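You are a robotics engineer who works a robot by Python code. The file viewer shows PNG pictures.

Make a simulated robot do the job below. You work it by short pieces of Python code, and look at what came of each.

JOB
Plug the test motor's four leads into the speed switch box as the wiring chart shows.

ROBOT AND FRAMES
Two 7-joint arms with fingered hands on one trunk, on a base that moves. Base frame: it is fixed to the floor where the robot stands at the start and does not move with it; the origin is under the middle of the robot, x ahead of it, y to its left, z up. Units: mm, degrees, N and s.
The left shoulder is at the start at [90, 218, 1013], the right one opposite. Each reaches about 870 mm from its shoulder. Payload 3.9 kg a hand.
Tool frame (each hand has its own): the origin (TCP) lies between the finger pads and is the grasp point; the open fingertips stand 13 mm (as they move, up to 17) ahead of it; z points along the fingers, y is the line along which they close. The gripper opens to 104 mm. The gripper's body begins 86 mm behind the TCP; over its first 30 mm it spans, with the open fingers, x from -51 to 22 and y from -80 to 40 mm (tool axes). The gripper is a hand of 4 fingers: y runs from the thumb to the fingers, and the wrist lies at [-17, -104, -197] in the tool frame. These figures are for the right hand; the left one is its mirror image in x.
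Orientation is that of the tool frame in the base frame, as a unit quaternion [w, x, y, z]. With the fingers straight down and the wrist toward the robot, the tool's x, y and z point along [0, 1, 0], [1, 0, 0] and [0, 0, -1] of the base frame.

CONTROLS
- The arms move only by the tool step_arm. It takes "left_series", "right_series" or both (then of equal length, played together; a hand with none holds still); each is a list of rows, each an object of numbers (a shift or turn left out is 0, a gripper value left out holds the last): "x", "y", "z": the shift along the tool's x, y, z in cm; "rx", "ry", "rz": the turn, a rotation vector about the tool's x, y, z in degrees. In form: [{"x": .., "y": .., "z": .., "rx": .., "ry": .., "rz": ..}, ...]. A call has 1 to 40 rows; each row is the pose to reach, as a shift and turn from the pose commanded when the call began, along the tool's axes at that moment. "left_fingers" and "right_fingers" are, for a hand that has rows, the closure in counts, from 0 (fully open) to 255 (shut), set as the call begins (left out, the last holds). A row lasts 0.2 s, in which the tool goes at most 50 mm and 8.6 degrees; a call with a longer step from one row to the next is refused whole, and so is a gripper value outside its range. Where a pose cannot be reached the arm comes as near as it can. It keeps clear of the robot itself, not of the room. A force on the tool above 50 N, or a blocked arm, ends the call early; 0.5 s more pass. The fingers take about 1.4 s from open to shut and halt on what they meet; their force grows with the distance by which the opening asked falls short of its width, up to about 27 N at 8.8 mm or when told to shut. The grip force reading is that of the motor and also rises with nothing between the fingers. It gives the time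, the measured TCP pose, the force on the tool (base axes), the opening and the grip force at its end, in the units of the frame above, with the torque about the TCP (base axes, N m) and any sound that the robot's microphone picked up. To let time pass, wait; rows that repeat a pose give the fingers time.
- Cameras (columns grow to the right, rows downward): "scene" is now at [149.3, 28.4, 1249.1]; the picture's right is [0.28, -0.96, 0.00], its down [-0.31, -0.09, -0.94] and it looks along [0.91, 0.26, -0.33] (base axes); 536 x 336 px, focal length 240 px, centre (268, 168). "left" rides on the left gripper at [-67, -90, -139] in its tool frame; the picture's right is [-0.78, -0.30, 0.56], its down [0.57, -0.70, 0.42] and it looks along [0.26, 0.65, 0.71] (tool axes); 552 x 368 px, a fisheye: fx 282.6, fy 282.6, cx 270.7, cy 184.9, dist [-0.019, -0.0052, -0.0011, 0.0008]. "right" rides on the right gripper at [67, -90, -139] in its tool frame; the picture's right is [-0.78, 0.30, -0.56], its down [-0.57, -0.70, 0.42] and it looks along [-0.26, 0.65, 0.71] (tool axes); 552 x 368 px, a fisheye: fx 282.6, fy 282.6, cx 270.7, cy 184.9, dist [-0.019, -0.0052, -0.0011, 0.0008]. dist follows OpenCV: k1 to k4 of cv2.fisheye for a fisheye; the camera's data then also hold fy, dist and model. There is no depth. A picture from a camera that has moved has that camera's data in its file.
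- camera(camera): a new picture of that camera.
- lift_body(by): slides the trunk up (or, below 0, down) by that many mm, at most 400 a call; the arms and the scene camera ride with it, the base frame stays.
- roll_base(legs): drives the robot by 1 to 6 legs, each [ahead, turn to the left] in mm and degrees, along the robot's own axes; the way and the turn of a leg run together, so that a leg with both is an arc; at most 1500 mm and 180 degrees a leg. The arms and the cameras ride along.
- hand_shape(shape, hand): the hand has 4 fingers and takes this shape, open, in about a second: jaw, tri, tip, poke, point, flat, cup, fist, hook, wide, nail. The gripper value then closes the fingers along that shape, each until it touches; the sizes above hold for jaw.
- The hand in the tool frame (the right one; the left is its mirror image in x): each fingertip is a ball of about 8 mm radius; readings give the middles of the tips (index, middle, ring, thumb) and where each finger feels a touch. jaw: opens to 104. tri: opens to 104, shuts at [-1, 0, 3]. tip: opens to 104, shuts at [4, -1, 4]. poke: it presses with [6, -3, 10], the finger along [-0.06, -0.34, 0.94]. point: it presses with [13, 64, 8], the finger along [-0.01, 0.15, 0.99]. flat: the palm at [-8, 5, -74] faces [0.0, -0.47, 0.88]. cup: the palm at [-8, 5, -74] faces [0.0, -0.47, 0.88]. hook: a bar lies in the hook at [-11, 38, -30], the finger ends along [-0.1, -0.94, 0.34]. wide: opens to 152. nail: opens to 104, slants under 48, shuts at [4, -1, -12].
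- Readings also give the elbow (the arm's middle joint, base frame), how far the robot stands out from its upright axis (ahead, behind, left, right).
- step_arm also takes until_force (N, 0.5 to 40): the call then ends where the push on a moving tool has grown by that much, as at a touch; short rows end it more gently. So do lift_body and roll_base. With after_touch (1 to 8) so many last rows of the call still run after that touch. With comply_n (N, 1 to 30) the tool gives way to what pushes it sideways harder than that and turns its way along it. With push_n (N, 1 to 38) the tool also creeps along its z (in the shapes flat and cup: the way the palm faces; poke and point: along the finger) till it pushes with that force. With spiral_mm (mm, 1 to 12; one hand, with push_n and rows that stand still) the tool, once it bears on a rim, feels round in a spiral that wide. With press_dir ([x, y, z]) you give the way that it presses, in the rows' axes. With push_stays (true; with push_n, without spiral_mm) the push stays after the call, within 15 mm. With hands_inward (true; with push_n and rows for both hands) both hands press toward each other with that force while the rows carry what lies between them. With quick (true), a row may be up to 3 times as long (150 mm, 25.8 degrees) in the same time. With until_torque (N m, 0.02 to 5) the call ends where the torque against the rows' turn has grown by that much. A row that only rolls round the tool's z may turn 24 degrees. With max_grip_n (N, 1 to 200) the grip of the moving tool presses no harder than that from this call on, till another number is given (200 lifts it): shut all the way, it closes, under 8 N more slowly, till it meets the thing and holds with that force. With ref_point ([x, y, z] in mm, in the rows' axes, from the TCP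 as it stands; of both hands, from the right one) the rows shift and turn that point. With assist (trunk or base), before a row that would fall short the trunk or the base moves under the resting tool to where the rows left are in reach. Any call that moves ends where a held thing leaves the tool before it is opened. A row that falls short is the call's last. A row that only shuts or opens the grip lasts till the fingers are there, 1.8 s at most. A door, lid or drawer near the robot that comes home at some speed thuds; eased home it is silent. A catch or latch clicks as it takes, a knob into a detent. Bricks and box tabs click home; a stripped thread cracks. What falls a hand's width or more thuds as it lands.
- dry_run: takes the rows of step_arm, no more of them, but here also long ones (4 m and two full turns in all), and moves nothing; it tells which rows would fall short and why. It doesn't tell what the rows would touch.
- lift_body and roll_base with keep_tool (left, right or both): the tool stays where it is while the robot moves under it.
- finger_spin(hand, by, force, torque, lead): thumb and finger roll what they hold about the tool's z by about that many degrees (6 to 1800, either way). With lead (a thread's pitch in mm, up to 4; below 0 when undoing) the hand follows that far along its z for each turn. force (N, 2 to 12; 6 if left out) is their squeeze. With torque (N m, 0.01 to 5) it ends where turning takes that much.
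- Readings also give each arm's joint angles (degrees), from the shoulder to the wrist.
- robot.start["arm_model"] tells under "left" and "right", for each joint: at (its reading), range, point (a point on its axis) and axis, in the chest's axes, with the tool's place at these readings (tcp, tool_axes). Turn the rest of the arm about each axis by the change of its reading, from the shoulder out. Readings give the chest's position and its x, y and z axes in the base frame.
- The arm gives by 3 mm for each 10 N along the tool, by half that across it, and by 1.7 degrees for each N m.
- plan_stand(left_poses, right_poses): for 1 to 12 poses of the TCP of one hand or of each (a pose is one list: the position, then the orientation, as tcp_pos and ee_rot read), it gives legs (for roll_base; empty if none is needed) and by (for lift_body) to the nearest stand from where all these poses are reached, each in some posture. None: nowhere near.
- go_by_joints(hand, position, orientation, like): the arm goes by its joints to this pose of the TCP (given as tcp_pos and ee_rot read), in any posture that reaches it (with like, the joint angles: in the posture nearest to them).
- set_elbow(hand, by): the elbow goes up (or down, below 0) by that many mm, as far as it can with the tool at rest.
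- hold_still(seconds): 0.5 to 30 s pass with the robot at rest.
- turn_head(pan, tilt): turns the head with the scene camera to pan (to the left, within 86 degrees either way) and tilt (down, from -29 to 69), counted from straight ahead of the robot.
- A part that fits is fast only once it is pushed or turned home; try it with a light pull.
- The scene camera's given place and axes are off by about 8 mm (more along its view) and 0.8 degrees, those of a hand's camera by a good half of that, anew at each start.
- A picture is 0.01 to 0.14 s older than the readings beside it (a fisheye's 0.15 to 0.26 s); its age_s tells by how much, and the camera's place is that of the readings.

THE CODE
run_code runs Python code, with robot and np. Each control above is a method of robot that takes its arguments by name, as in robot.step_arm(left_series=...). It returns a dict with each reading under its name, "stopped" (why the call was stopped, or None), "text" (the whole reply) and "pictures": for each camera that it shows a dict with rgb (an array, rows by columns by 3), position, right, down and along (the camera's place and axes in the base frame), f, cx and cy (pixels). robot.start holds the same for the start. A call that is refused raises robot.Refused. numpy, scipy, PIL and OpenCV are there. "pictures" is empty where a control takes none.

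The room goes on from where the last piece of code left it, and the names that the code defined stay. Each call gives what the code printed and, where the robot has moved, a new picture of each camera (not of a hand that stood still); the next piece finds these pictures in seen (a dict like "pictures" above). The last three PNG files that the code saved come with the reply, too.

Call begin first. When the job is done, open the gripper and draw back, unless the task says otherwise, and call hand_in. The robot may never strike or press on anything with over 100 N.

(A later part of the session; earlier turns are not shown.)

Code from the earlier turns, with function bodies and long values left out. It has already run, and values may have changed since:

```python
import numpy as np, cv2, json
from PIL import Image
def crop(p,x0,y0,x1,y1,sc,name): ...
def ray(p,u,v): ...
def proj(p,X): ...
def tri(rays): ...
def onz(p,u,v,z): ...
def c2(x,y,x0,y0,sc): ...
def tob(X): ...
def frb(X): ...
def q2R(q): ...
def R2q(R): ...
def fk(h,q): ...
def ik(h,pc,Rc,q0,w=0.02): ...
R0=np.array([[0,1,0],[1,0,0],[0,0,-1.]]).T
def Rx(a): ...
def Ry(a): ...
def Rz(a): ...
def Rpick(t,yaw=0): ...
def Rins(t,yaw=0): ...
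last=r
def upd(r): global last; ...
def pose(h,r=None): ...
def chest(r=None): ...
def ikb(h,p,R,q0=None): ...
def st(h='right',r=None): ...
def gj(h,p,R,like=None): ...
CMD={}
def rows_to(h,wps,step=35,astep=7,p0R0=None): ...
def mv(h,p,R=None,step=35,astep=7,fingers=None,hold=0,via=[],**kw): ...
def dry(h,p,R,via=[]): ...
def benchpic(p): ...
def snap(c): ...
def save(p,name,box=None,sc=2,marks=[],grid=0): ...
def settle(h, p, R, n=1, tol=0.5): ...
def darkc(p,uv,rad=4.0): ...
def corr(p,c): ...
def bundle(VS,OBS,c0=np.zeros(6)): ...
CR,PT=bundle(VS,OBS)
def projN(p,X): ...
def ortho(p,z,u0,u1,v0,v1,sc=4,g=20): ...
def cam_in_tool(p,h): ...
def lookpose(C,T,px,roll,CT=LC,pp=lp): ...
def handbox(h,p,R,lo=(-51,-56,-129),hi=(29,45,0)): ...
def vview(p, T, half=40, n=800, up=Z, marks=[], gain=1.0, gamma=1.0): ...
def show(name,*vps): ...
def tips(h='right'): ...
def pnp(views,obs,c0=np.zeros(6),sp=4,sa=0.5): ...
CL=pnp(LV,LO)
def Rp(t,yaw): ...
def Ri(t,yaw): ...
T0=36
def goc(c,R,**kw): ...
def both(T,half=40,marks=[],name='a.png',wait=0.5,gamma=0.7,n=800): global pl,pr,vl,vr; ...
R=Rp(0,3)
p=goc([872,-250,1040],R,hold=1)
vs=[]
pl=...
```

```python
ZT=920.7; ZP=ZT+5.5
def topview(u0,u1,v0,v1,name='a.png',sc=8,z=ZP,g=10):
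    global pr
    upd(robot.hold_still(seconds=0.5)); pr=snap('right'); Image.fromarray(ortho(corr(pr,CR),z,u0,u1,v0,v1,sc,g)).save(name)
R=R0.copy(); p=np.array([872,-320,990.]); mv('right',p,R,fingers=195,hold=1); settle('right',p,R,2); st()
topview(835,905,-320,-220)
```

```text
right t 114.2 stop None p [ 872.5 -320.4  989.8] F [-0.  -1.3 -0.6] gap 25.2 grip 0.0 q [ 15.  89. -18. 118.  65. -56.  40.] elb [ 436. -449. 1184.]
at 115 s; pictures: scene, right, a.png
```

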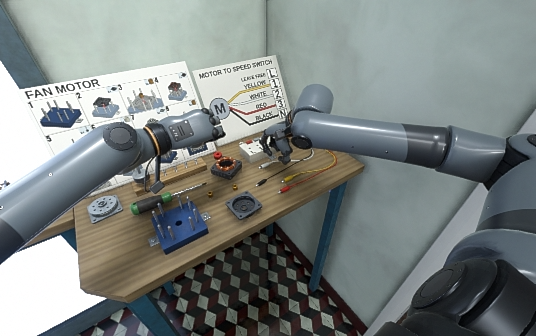

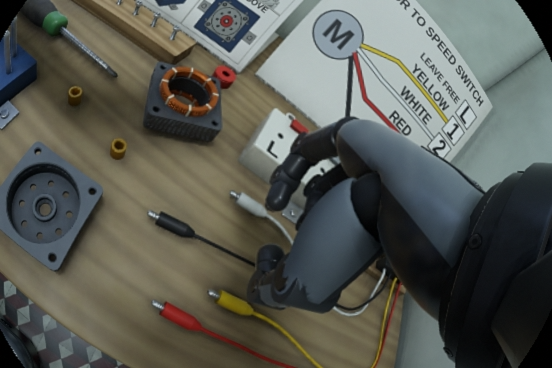

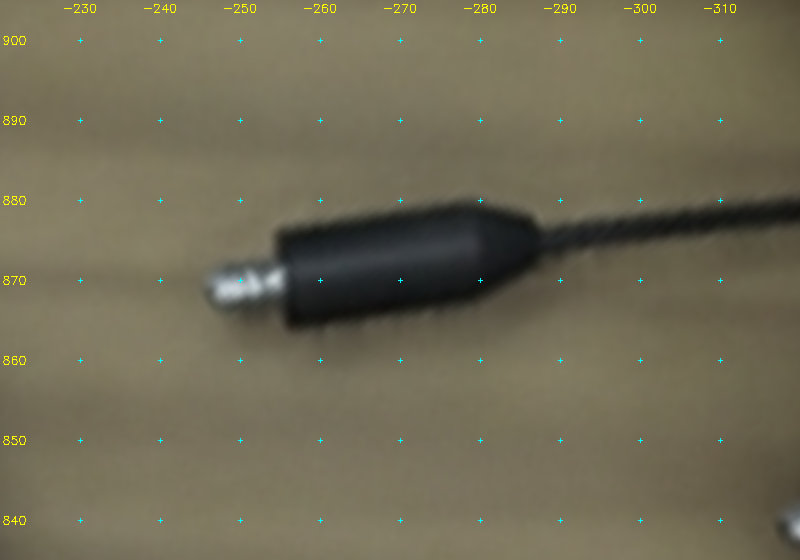

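```python
PCN=np.array([4.2,-0.8,-12.8])
R=Rz(1)@R0; c=np.array([872.3,-269,945]); p=c-R@PCN
mv('right',p,R,fingers=203,hold=1); settle('right',p,R,2); st()
mv('right',p-[0,0,10],R,hold=1)
mv('right',p-[0,0,20],R,step=1.0,until_force=2.5); st(); print(tips()[[0,3]])
r=upd(robot.step_arm(right_series=[{}]*8,right_fingers=255,max_grip_n=5,push_n=3)); st(); print(last['right_fingertips'],tips()[[0,3]])
both([872,-270,930],30,marks=list(tips()[[0,3]]))
CMD.pop('right',None); p,R=pose('right')
mv('right',p+[0,-2,14],R,step=4,hold=2); st(); print(last['right_fingertips'])
both([872,-272,942],30,marks=list(tips()[[0,3]]),name='b.png'); st()
```

```text
right t 117.1 stop None p [ 873.5 -273.4  931.6] F [-0.3  0.1 -0.1] gap 20.9 grip 0.0 q [ 17.  79. -27. 119.  51. -58.  46.] elb [ 449. -439. 1135.]
STOPPED stopped in row 9 (right hand): the force on the tool changed by as much as was asked; the commanded pose now lies on the row's line, as far along as the tool got
right t 120.0 stop stopped in row 9 (right hand): the force on the tool changed by as much as was asked; the commanded pose now lies on the row's line, as far along as the tool got p [ 873.9 -276.3  916.3] F [ 0.8 -0.6  0.5] gap 21.7 grip 0.0 q [ 16.  78. -29. 118.  49. -56.  46.] elb [ 452. -438. 1128.]
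    right_touch [None, None, None, [6.5, -13.3, -3.5]]
[[ 891.4 -266.7  928.6]
 [ 855.5 -275.7  929.1]]
right t 122.5 stop None p [ 873.4 -273.6  915.2] F [ 0.2 -0.1  2.5] gap 8.9 grip 5.3 q [ 16.  78. -29. 118.  48. -56.  46.] elb [ 447. -436. 1127.]
    right_touch [[7.2, 5.2, -9.8], None, None, [3.2, -8.1, -11.6]]
[[8.3, 8.7, -12.8], [-11.4, -2.7, -56.3], [-30.2, -5.3, -63.3], [0.3, -14.3, -13.8]] [[ 881.9 -265.1  928. ]
 [ 859.1 -273.6  929. ]]
right t 124.2 stop None p [ 873.2 -276.4  927.4] F [ 0.   0.1 -0.2] gap 8.3 grip 4.4 q [ 17.  79. -27. 119.  50. -57.  46.] elb [ 451. -439. 1134.]
    right_touch [[7.0, 2.7, -11.7], None, None, [1.4, -7.8, -12.0]]
[[7.8, 8.4, -12.0], [-11.4, -2.7, -56.3], [-30.2, -5.3, -63.3], [0.3, -14.3, -13.8]]
right t 124.7 stop None p [ 873.2 -276.2  927.3] F [ 0.1  0.2 -0. ] gap 8.3 grip 5.2 q [ 17.  79. -28. 119.  50. -57.  46.] elb [ 451. -439. 1134.]
    right_touch [[6.6, 3.4, -11.7], None, None, [1.8, -7.6, -11.7]]
at 125 s; pictures: scene, right, a.png, b.png
```

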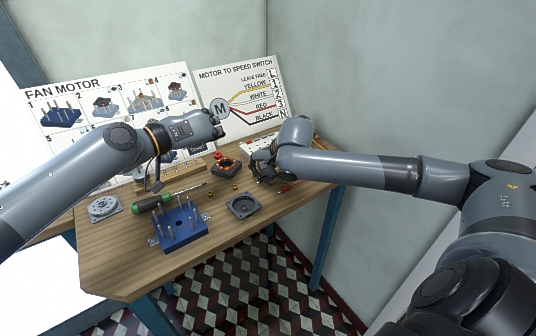

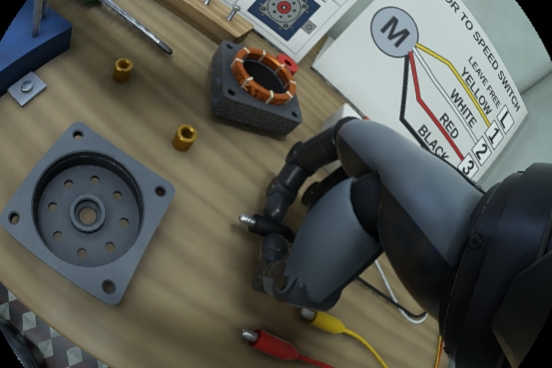

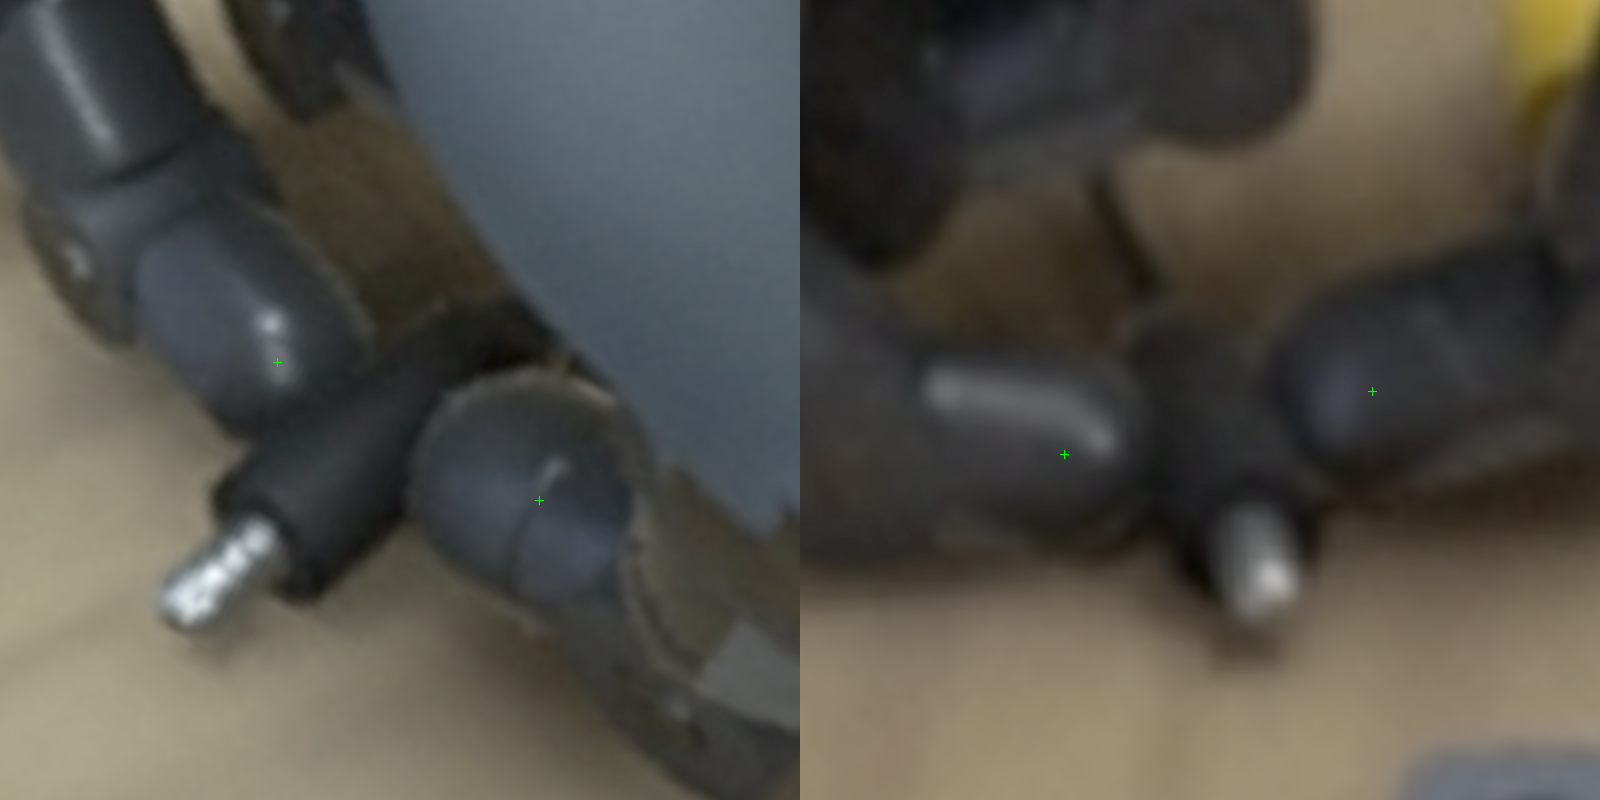

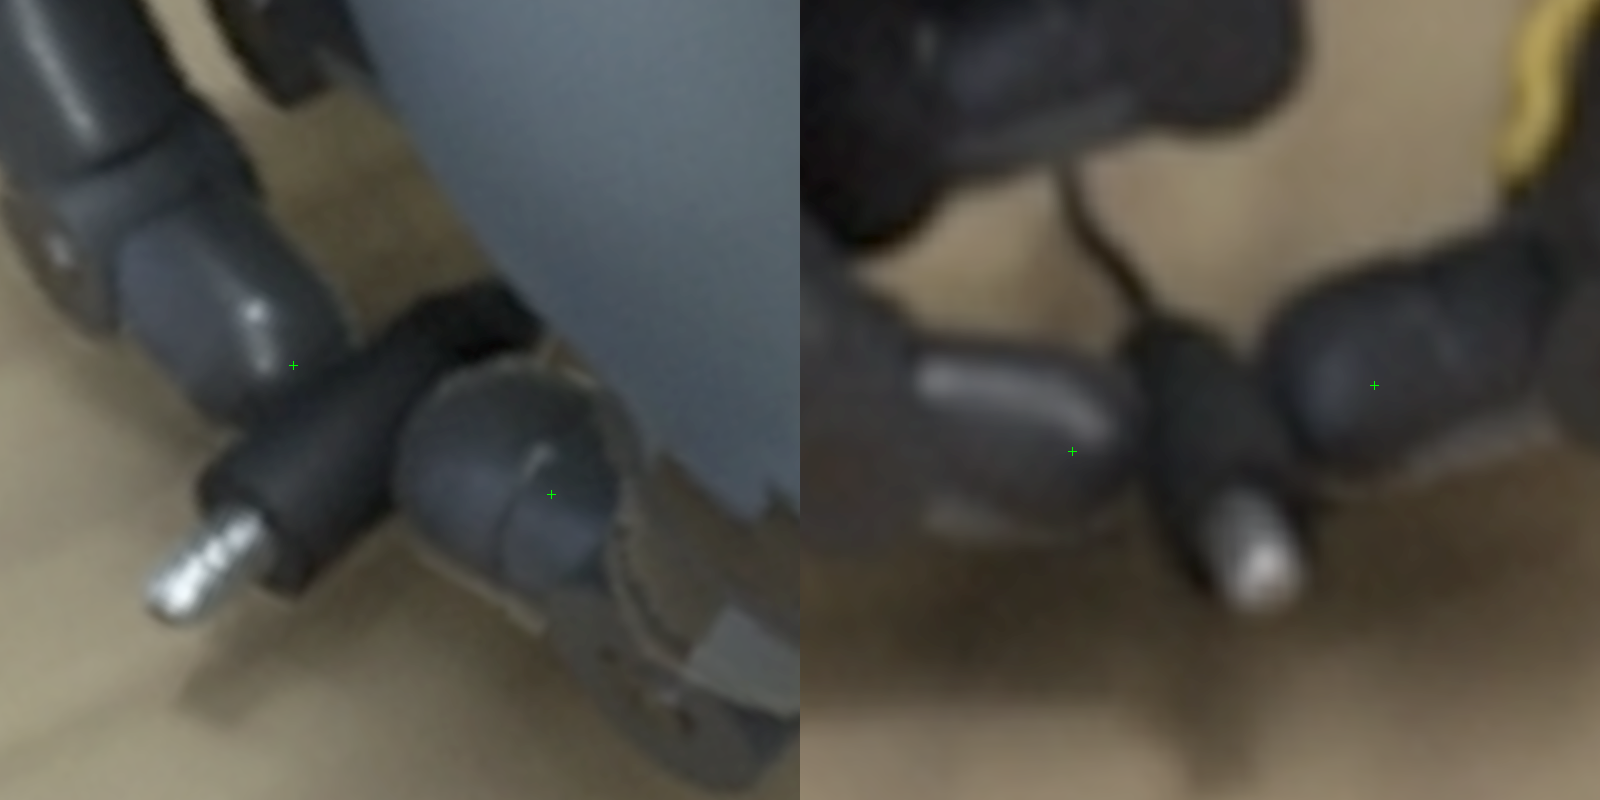

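```python
r=upd(robot.hold_still(seconds=4)); st(); print(last['right_fingertips'])
for g in (8,12):
    r=upd(robot.step_arm(right_series=[{}]*6,right_fingers=255,max_grip_n=g)); st(); print(last['right_fingertips'])
r=upd(robot.hold_still(seconds=2)); st(); print(last['right_fingertips'])
both([872,-272,942],30,marks=list(tips()[[0,3]]),name='b.png'); st()
```

```text
right t 128.7 stop None p [ 873.2 -276.2  927.2] F [-0.1 -0.2 -0. ] gap 6.2 grip 4.7 q [ 17.  79. -28. 119.  50. -57.  46.] elb [ 451. -439. 1134.]
    right_touch [[6.0, 3.0, -11.6], None, None, [1.6, -8.2, -11.6]]
[[7.7, 7.1, -12.1], [-11.4, -2.7, -56.3], [-30.2, -5.3, -63.3], [-0.2, -14.0, -13.3]]
right t 130.0 stop None p [ 873.2 -276.2  927.2] F [ 0.  -0.1 -0.3] gap 4.6 grip 8.4 q [ 17.  79. -28. 119.  50. -57.  46.] elb [ 451. -439. 1134.]
    right_touch [[6.1, 3.4, -11.1], None, None, [2.3, -6.9, -12.1]]
[[7.7, 7.1, -12.1], [-10.3, -2.3, -56.9], [-30.3, -3.9, -64.1], [-0.6, -12.5, -12.8]]
right t 131.3 stop None p [ 873.2 -276.2  927.2] F [ 0.2  0.2 -0.1] gap 3.9 grip 12.0 q [ 17.  79. -28. 119.  50. -57.  46.] elb [ 451. -439. 1134.]
    right_touch [[5.4, 3.5, -10.7], None, None, [1.2, -6.7, -12.2]]
[[7.7, 7.1, -12.1], [-10.3, -2.3, -56.9], [-30.3, -3.9, -64.1], [-1.1, -13.1, -13.0]]
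right t 133.3 stop None p [ 873.2 -276.2  927.2] F [ 0.   0.1 -0.3] gap 4.5 grip 12.0 q [ 17.  79. -28. 119.  50. -57.  46.] elb [ 451. -439. 1134.]
    right_touch [[6.0, 3.5, -11.4], None, None, [0.4, -6.6, -11.8]]
[[7.7, 7.1, -12.1], [-10.3, -2.3, -56.9], [-30.3, -3.9, -64.1], [-1.1, -13.1, -13.0]]
right t 133.8 stop None p [ 873.2 -276.2  927.2] F [-0.2 -0.4 -0.3] gap 4.5 grip 12.1 q [ 17.  79. -28. 119.  50. -57.  46.] elb [ 451. -439. 1134.]
    right_touch [[5.9, 3.3, -11.4], None, None, [1.5, -7.4, -12.2]]
at 134 s; pictures: scene, right, b.png
```

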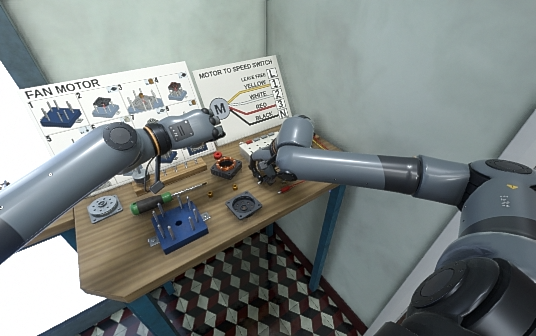

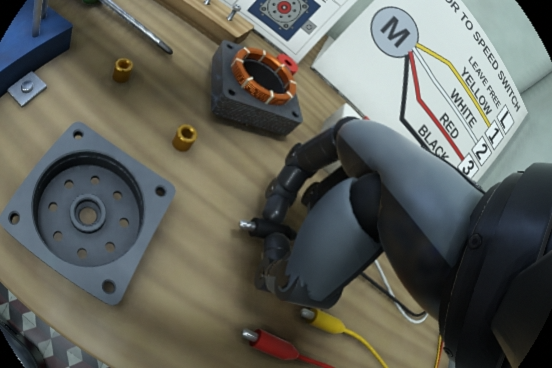

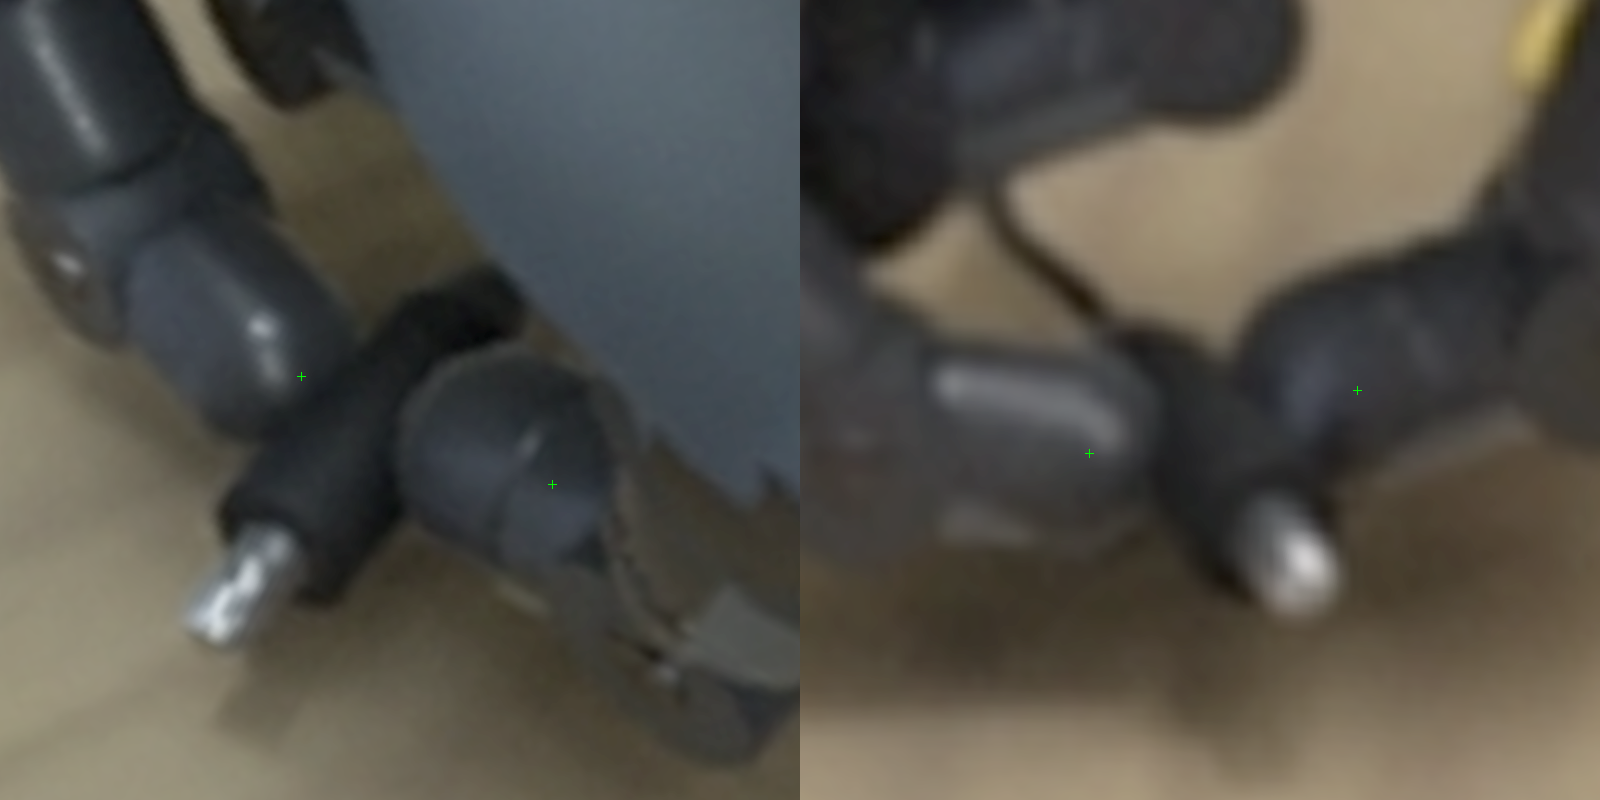

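```python
CMD.pop('right',None)
R=Rz(-18)@Rx(8)@R0; c=np.array([880,-310,1010.]); p=c-R@PCN
p0,R0_=pose('right')
mv('right',p,R,via=[(p0+[0,-10,30],R0_)],step=12,astep=4,hold=1); st(); print(last['right_fingertips'])
both(c,30,marks=list(tips()[[0,3]]),name='b.png'); st()
save(pl,'a.png',(270,40,552,300),4)
```

```text
right t 136.0 stop None p [ 879.6 -312.3  996.8] F [-0.2  0.4 -0.4] gap 4.4 grip 11.9 q [ 14.  84. -16. 119.  57. -63.  62.] elb [ 438. -447. 1162.]
    right_touch [[6.1, 3.0, -10.9], None, None, [2.3, -6.7, -12.2]]
[[7.7, 7.1, -12.1], [-10.3, -2.3, -56.9], [-30.3, -3.9, -64.1], [0.0, -13.3, -12.8]]
right t 136.5 stop None p [ 879.7 -312.   996.8] F [-0.2 -0.  -0.1] gap 4.4 grip 12.0 q [ 14.  84. -16. 119.  57. -63.  62.] elb [ 436. -446. 1162.]
    right_touch [[6.0, 3.4, -10.6], None, None, [1.7, -7.0, -13.2]]
at 136 s; pictures: scene, right, b.png, a.png
```

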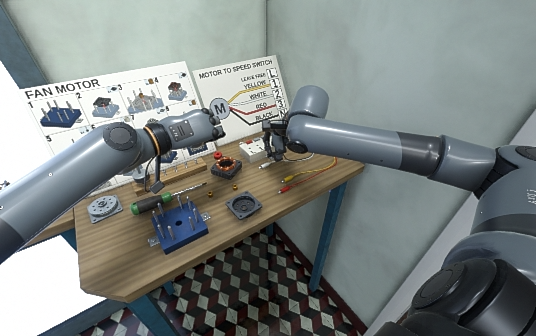

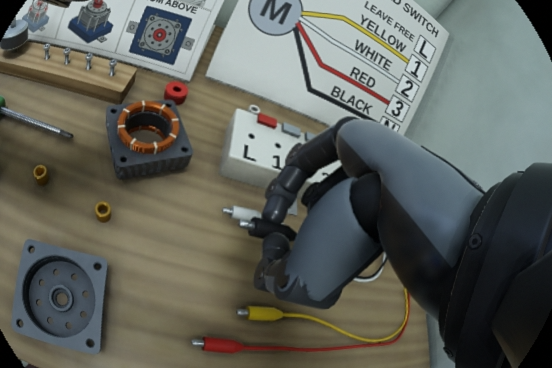

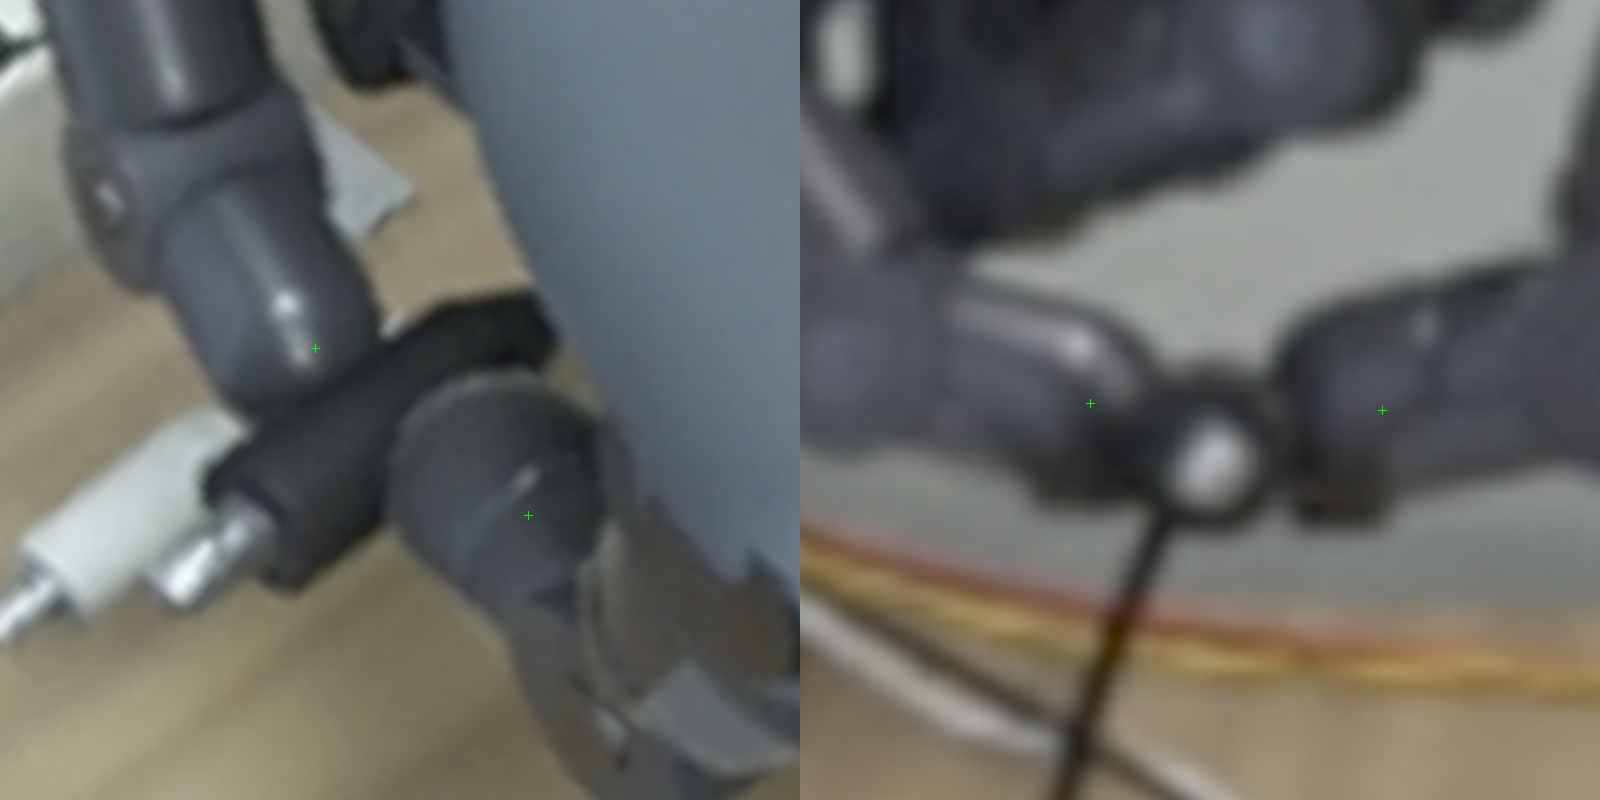

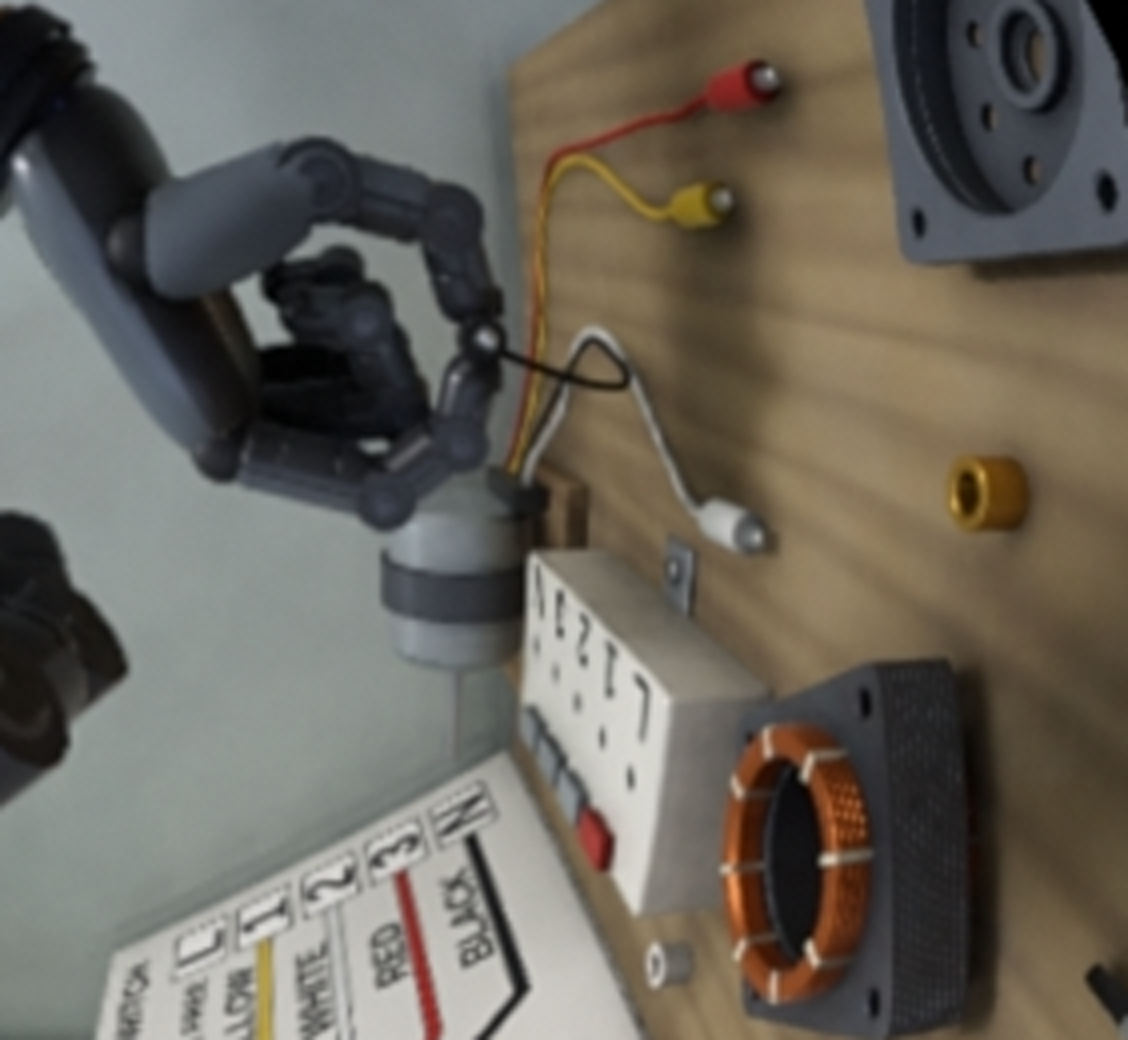

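```python
PIN_L=9.5; PIN_R=2.4; BR=5.9; BL=24.0; TL=8.5
def plug_pts(tip,a,cam):
    # outline of the plug as seen from cam; tip = end of pin, a = unit vector toward the tip
    tip=np.array(tip,float); d=tip-a*15-cam; s_=np.cross(a,d); s_/=np.linalg.norm(s_); n=np.cross(a,s_)
    L=[]
    ring=lambda s,r:[tip-a*s+r*(np.cos(t)*s_+np.sin(t)*n) for t in np.linspace(0,2*np.pi,25)]
    L+= [ring(PIN_L,BR),ring(PIN_L+BL,BR),ring(PIN_L+BL+TL,2.2)]
    d2=(tip-cam)/np.linalg.norm(tip-cam); m=np.cross(d2,s_)
    L+=[[tip-a*PIN_R+PIN_R*(np.cos(t)*s_+np.sin(t)*m) for t in np.linspace(0,2*np.pi,17)]]
    for sg in(1,-1):
        L+=[[tip-a*PIN_R+sg*PIN_R*s_,tip-a*PIN_L+sg*PIN_R*s_],[tip-a*PIN_L+sg*BR*s_,tip-a*(PIN_L+BL)+sg*BR*s_,tip-a*(PIN_L+BL+TL)+sg*2.2*s_]]
    return L
def overlay(v,tip,a,col=(0,255,0),base='rgb',extra=[]):
    im=v[base].copy()
    for L in plug_pts(tip,a,v['position'])+extra:
        cv2.polylines(im,[np.round(projN(v,np.array(L))).astype(np.int32)],False,col,1)
    v['img']=im; return v
def unit(x): x=np.array(x,float); return x/np.linalg.norm(x)
def circ(c,r=3): return [np.array(c)+r*np.array([np.cos(t),np.sin(t),0]) for t in np.linspace(0,2*np.pi,21)]
Xt,e=tri([ray(vr,178,585),ray(vl,415,463)]); print(Xt,e)
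Xf,e=tri([ray(vr,254,522),ray(vl,413,456)]); print(Xf,e)
Xe,e=tri([ray(vr,530,315),ray(vl,405,432)]); print(Xe,e)
a_=unit(Xt-Xe); tip=Xt+a_*PIN_R
p,R=pose('right'); print('tool',R.T@(tip-p),(R.T@a_).round(2).tolist(),np.linalg.norm(tip-Xf),np.linalg.norm(tip-Xe))
show('a.png',overlay(vr,tip,a_),overlay(vl,tip,a_))
```

```text
[ 878.1 -287.  1010.7] [0.5, 0.5]
[ 878.8 -294.8 1009.5] [0.7, 0.7]
[ 881.2 -326.  1004.4] [0.8, 0.8]
tool [ 27.2 -10.1 -10.7] [0.93, -0.37, -0.03] 10.347123682719735 42.09310279275361
at 136 s; pictures: a.png
```

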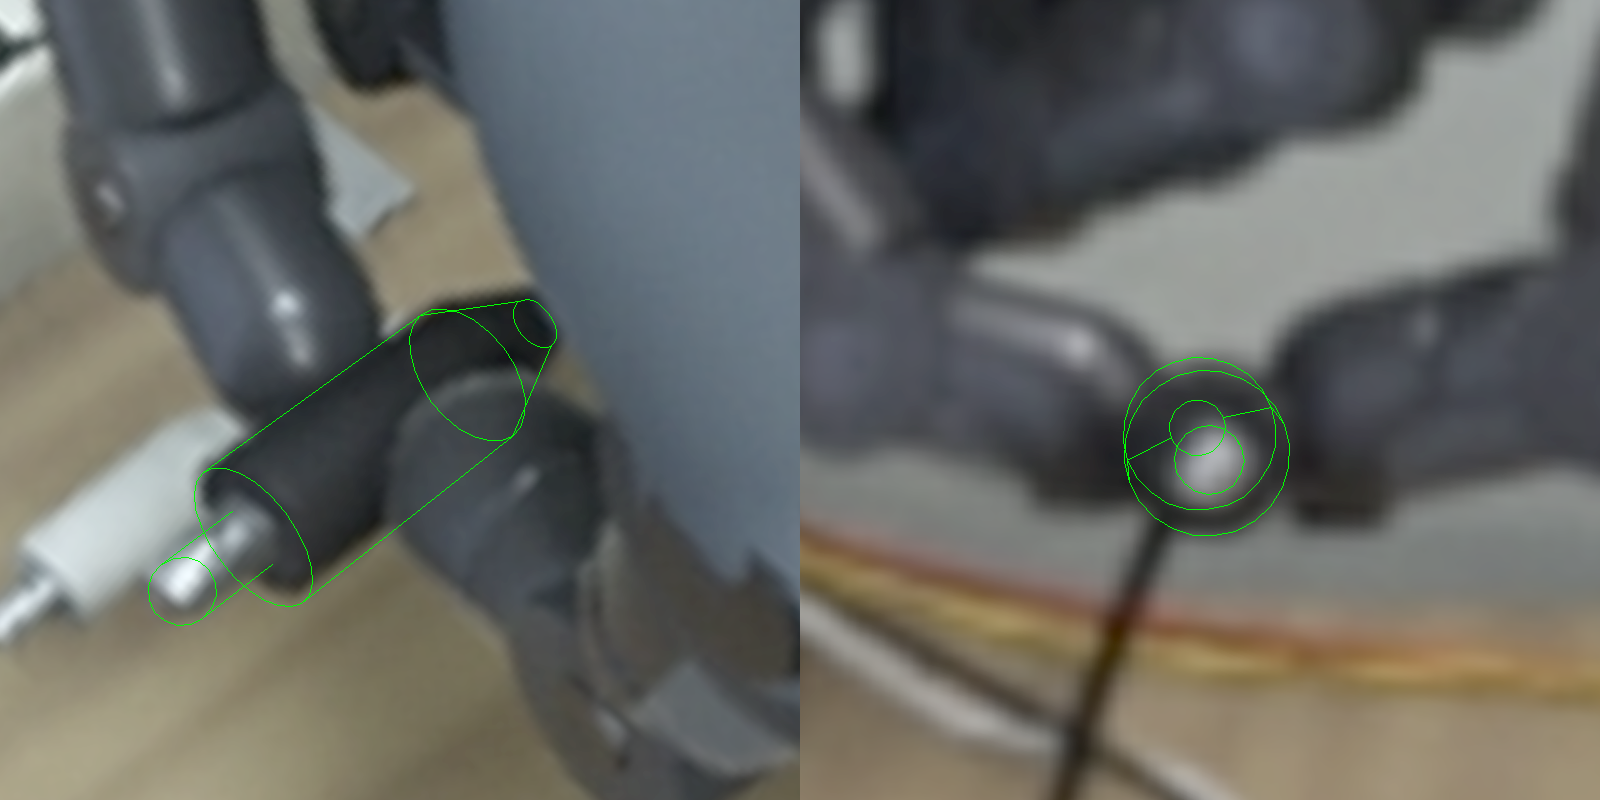

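```python
BR=5.5;PIN_R=2.25
tipT=R.T@(tip-p); aT=unit(R.T@a_)
SOC={k:np.array([PT[k][0],PT[k][1],957.0]) for k in('s1','s2','s3','N')}
def ins_frame(aT,t,yaw):
    # aT: plug axis in tool frame as picked; t: swivel toward tool z
    y1=unit(np.cross([0,0,1.],aT)); n=np.cross(aT,y1); a1=aT*np.cos(np.radians(t))+n*np.sin(np.radians(t)); h=np.cross(a1,y1)*-1
    Ww=Rz(yaw)@np.stack([[0,0,-1.],[1,0,0],np.cross([0,0,-1.],[1,0,0])],1)
    return Ww@np.stack([a1,y1,np.cross(a1,y1)],1).T,a1,y1
RI,a1T,y1T=ins_frame(aT,38,45); print(RI@aT,RI@y1T,RI@a1T)
HS=[((8,9,-12),8),((10,26,-17),8.5),((12,41,-36),10),((12,30,-79),12),((0,-13,-13),8),((0,-36,-19),9),((5,-45,-54),12),((8,-28,-103),20),((-11,30,-35),10),((-33,28,-37),10),((-30,-5,-40),9),((-38,25,-79),13),((-38,-30,-110),15),((67,-89,-139),22),((-17,-104,-197),50)]
def hsph(p,R): return [(p+R@np.array(c,float),r_) for c,r_ in HS]
ph=SOC['N']+[0,0,8]-RI@tipT
for c,r_ in hsph(ph,RI): print(c.round(),round(c[2]-r_))
pm=np.array([920,-380,1030.])
print(dry('right',ph,RI,via=[(pm,RI),(ph+[0,0,40],RI)]))
print(ikb('right',pm,RI),ikb('right',ph,RI))
```

```text
[-0.4  0.4 -0.8] [ 0.7  0.7 -0. ] [-0. -0. -1.]
[1021. -433.  986.] 978
[1031. -420.  993.] 984
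[1032. -400. 1007.] 997
[ 999. -381. 1029.] 1017
[1003. -448.  986.] 978
[ 981. -456.  982.] 973
[ 953. -437.  997.] 985
[ 939. -399. 1028.] 1008
[1027. -421. 1020.] 1010
[1027. -435. 1037.] 1027
[ 998. -448. 1027.] 1018
[1001. -416. 1065.] 1052
[ 939. -426. 1066.] 1051
[ 861. -370.  987.] 965
[ 826. -399. 1079.] 1029
every row is in reach
right fingertips at the last pose, as now bent (base frame): [[1064.0, 304.0, 987.0], [1035.0, 291.0, 1024.0], [1037.0, 281.0, 1042.0], [1061.0, 282.0, 987.0]]
(array([  4.9,  95.6, -27.5, 114.8,  -9. , -33.1,  55.2]), np.float64(0.007060031994147436), np.float64(29.226432353214406), array([ 409.8, -452.2, 1205.6])) (array([ 22.7,  69.7, -33. ,  84. ,   0.1, -20.8,  26.7]), np.float64(0.0014065473716655264), np.float64(59.97980342446573), array([ 479.7, -422. , 1097.5]))
at 136 s; pictures: scene
```

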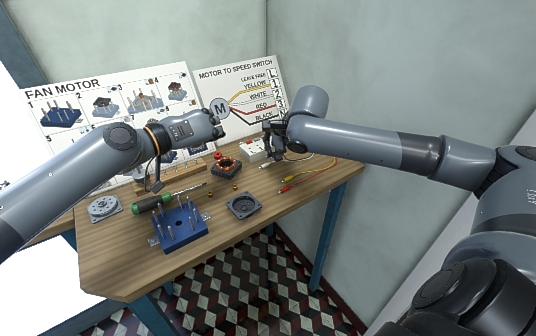

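```python
mv('right',[935,-385,1030],RI,step=15,astep=5,hold=1); st()
mv('right',ph+[0,0,17],RI,via=[(ph+[0,0,40],RI)],step=15,hold=1); settle('right',ph+[0,0,17],RI,2); st()
both(SOC['N']+[0,0,30],45,name='b.png')
def plugnow():
    p,R=pose('right'); return p+R@tipT,R@aT
show('b.png',overlay(vr,*plugnow(),extra=[circ(SOC['N'])]),overlay(vl,*plugnow(),extra=[circ(SOC['N'])]))
for C,px,roll in [([930,-120,1050],(440,184),100),([930,-120,1050],(440,150),110),([920,-130,1040],(440,184),120),([950,-130,1050],(440,184),110)]:
    p,R=lookpose(np.array(C,float),[1004,-390,965],px,roll); q,e,m,el=ikb('left',p,R); hb=handbox('left',p,R)
    print(p,q.round(),round(e,1),round(m),el,hb.min(0),hb.max(0))
```

```text
right t 139.9 stop None p [ 931.3 -384.5 1031.2] F [-0.5  0.4 -0.8] gap 4.5 grip 12.1 q [  4.  86. -22. 112.  -4. -34.  42.] elb [ 407. -447. 1162.]
    right_touch [[6.5, 3.3, -10.7], None, None, [2.3, -6.7, -12.5]]
right t 144.1 stop None p [1022.3 -449.   998.5] F [-0.1 -0.7  0.1] gap 4.6 grip 11.7 q [ 24.  72. -35.  85.   1. -22.  28.] elb [ 482. -421. 1111.]
    right_touch [[6.7, 2.9, -10.3], None, None, [2.3, -7.6, -11.8]]
[ 990.6 -278.8 1109.1] [  82.  -12.  -13.   27.  106.  -45. -141.] 0.3 11 [ 648.6  137.5 1161.7] [ 866.5 -311.8 1063.2] [1047.8 -143.2 1202.4]
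[ 986.4 -277.  1117.6] [  74.   -6.  -30.   46.  108.  -34. -141.] 0.1 17 [ 654.   168.7 1123.8] [ 857.5 -311.7 1077.8] [1034.8 -144.5 1191.9]
[ 951.8 -295.6 1103. ] [  72.   -7.  -33.   49.  108.  -37. -147.] 0.1 16 [ 650.7  168.  1115.4] [ 830.1 -325.9 1069.9] [ 999.  -161.7 1167.1]
[ 982.6 -297.3 1107.8] [  87.  -17.    4.   21.   91.  -53. -153.] 14.6 6 [ 641.1  120.  1180. ] [ 864.1 -326.1 1068.3] [1039.1 -160.9 1189.9]
at 145 s; pictures: scene, right, b.png
```

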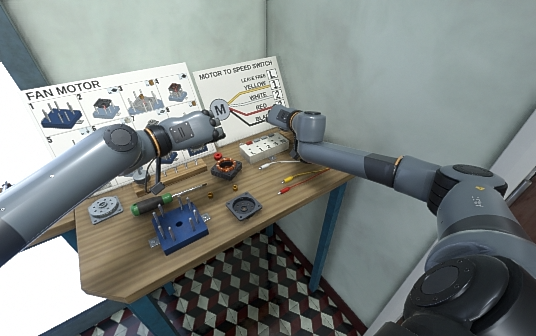

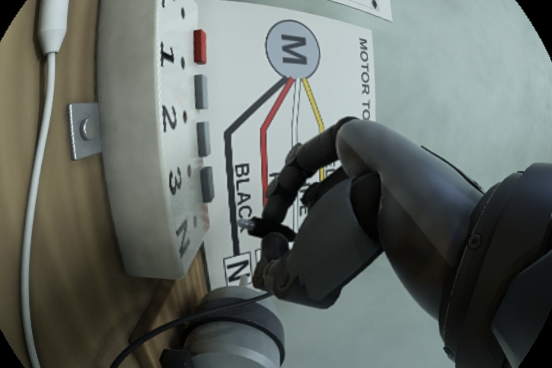

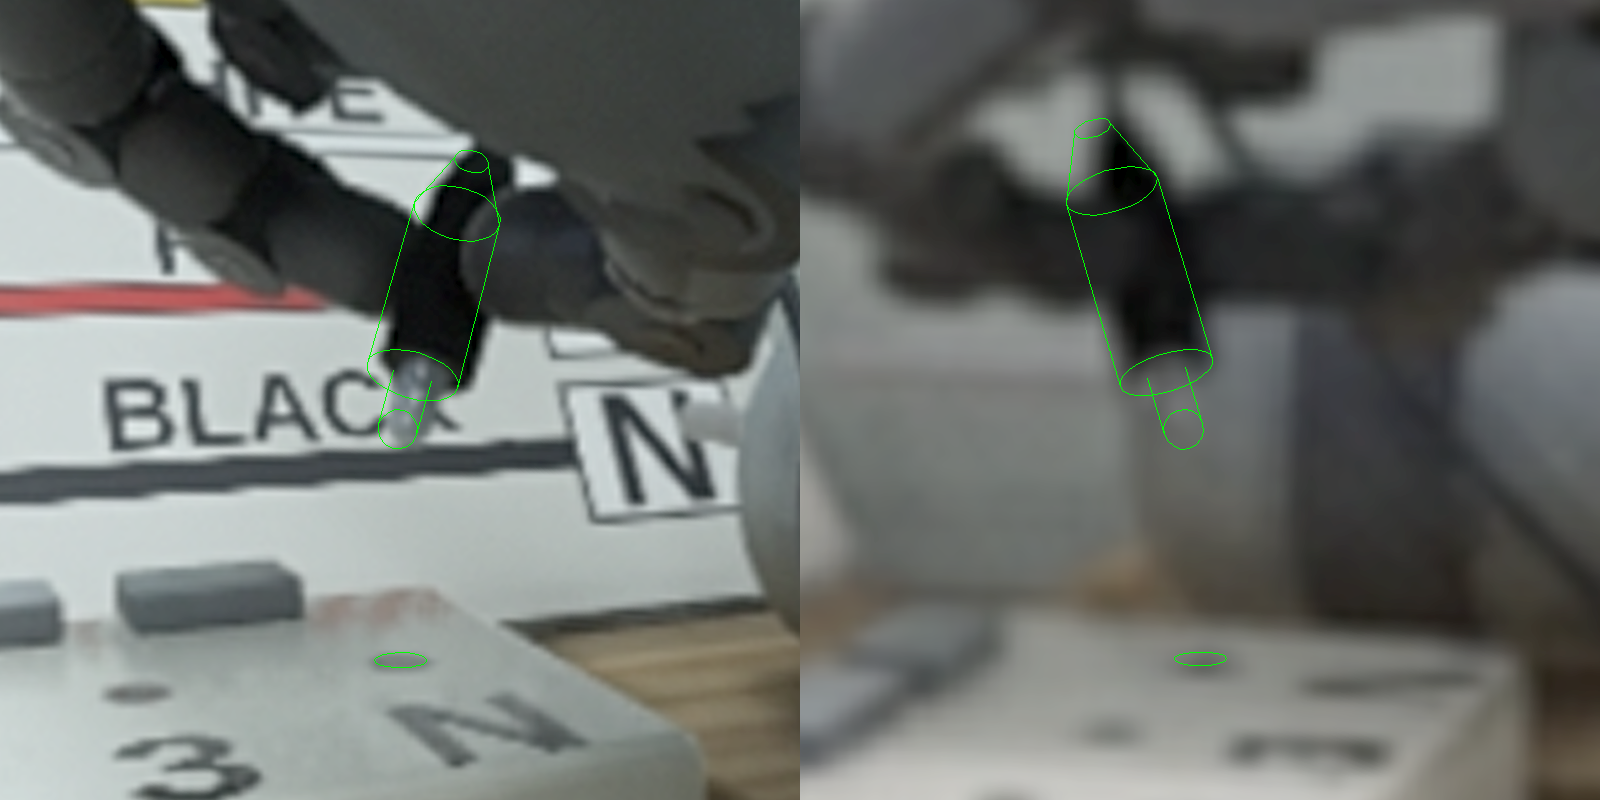

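```python
pr_prev=pr
p,R=lookpose(np.array([930,-120,1050.]),[1004,-390,965],(440,150),110)
CMD.pop('left',None); mv('left',p,R,hold=1); st('left'); st()
both(SOC['N']+[0,0,30],40,name='b.png')
show('b.png',overlay(vr,*plugnow(),extra=[circ(SOC[k]) for k in SOC]),overlay(vl,*plugnow(),extra=[circ(SOC[k]) for k in SOC]))
save(pl,'a.png',(330,60,552,300),5,marks=[proj(corr(pl,CL),PT[k]) for k in ('L','s1','s2','s3','N','c','b')])
```

```text
left t 146.1 stop None p [ 989.6 -275.6 1117.8] F [-0.  -0.4  0.8] gap 0.0 grip 0.1 q [  77.   -4.  -35.   43.  118.  -33. -145.] elb [ 659.  170. 1137.]
    right_touch [[6.0, 2.7, -9.3], None, None, [2.3, -7.4, -12.0]]
right t 146.1 stop None p [1021.9 -448.7 1000.9] F [0.7 0.4 0.4] gap 4.6 grip 12.5 q [ 24.  72. -35.  85.   2. -22.  28.] elb [ 479. -425. 1112.]
    right_touch [[6.0, 2.7, -9.3], None, None, [2.3, -7.4, -12.0]]
at 147 s; pictures: scene, left, b.png, a.png
```

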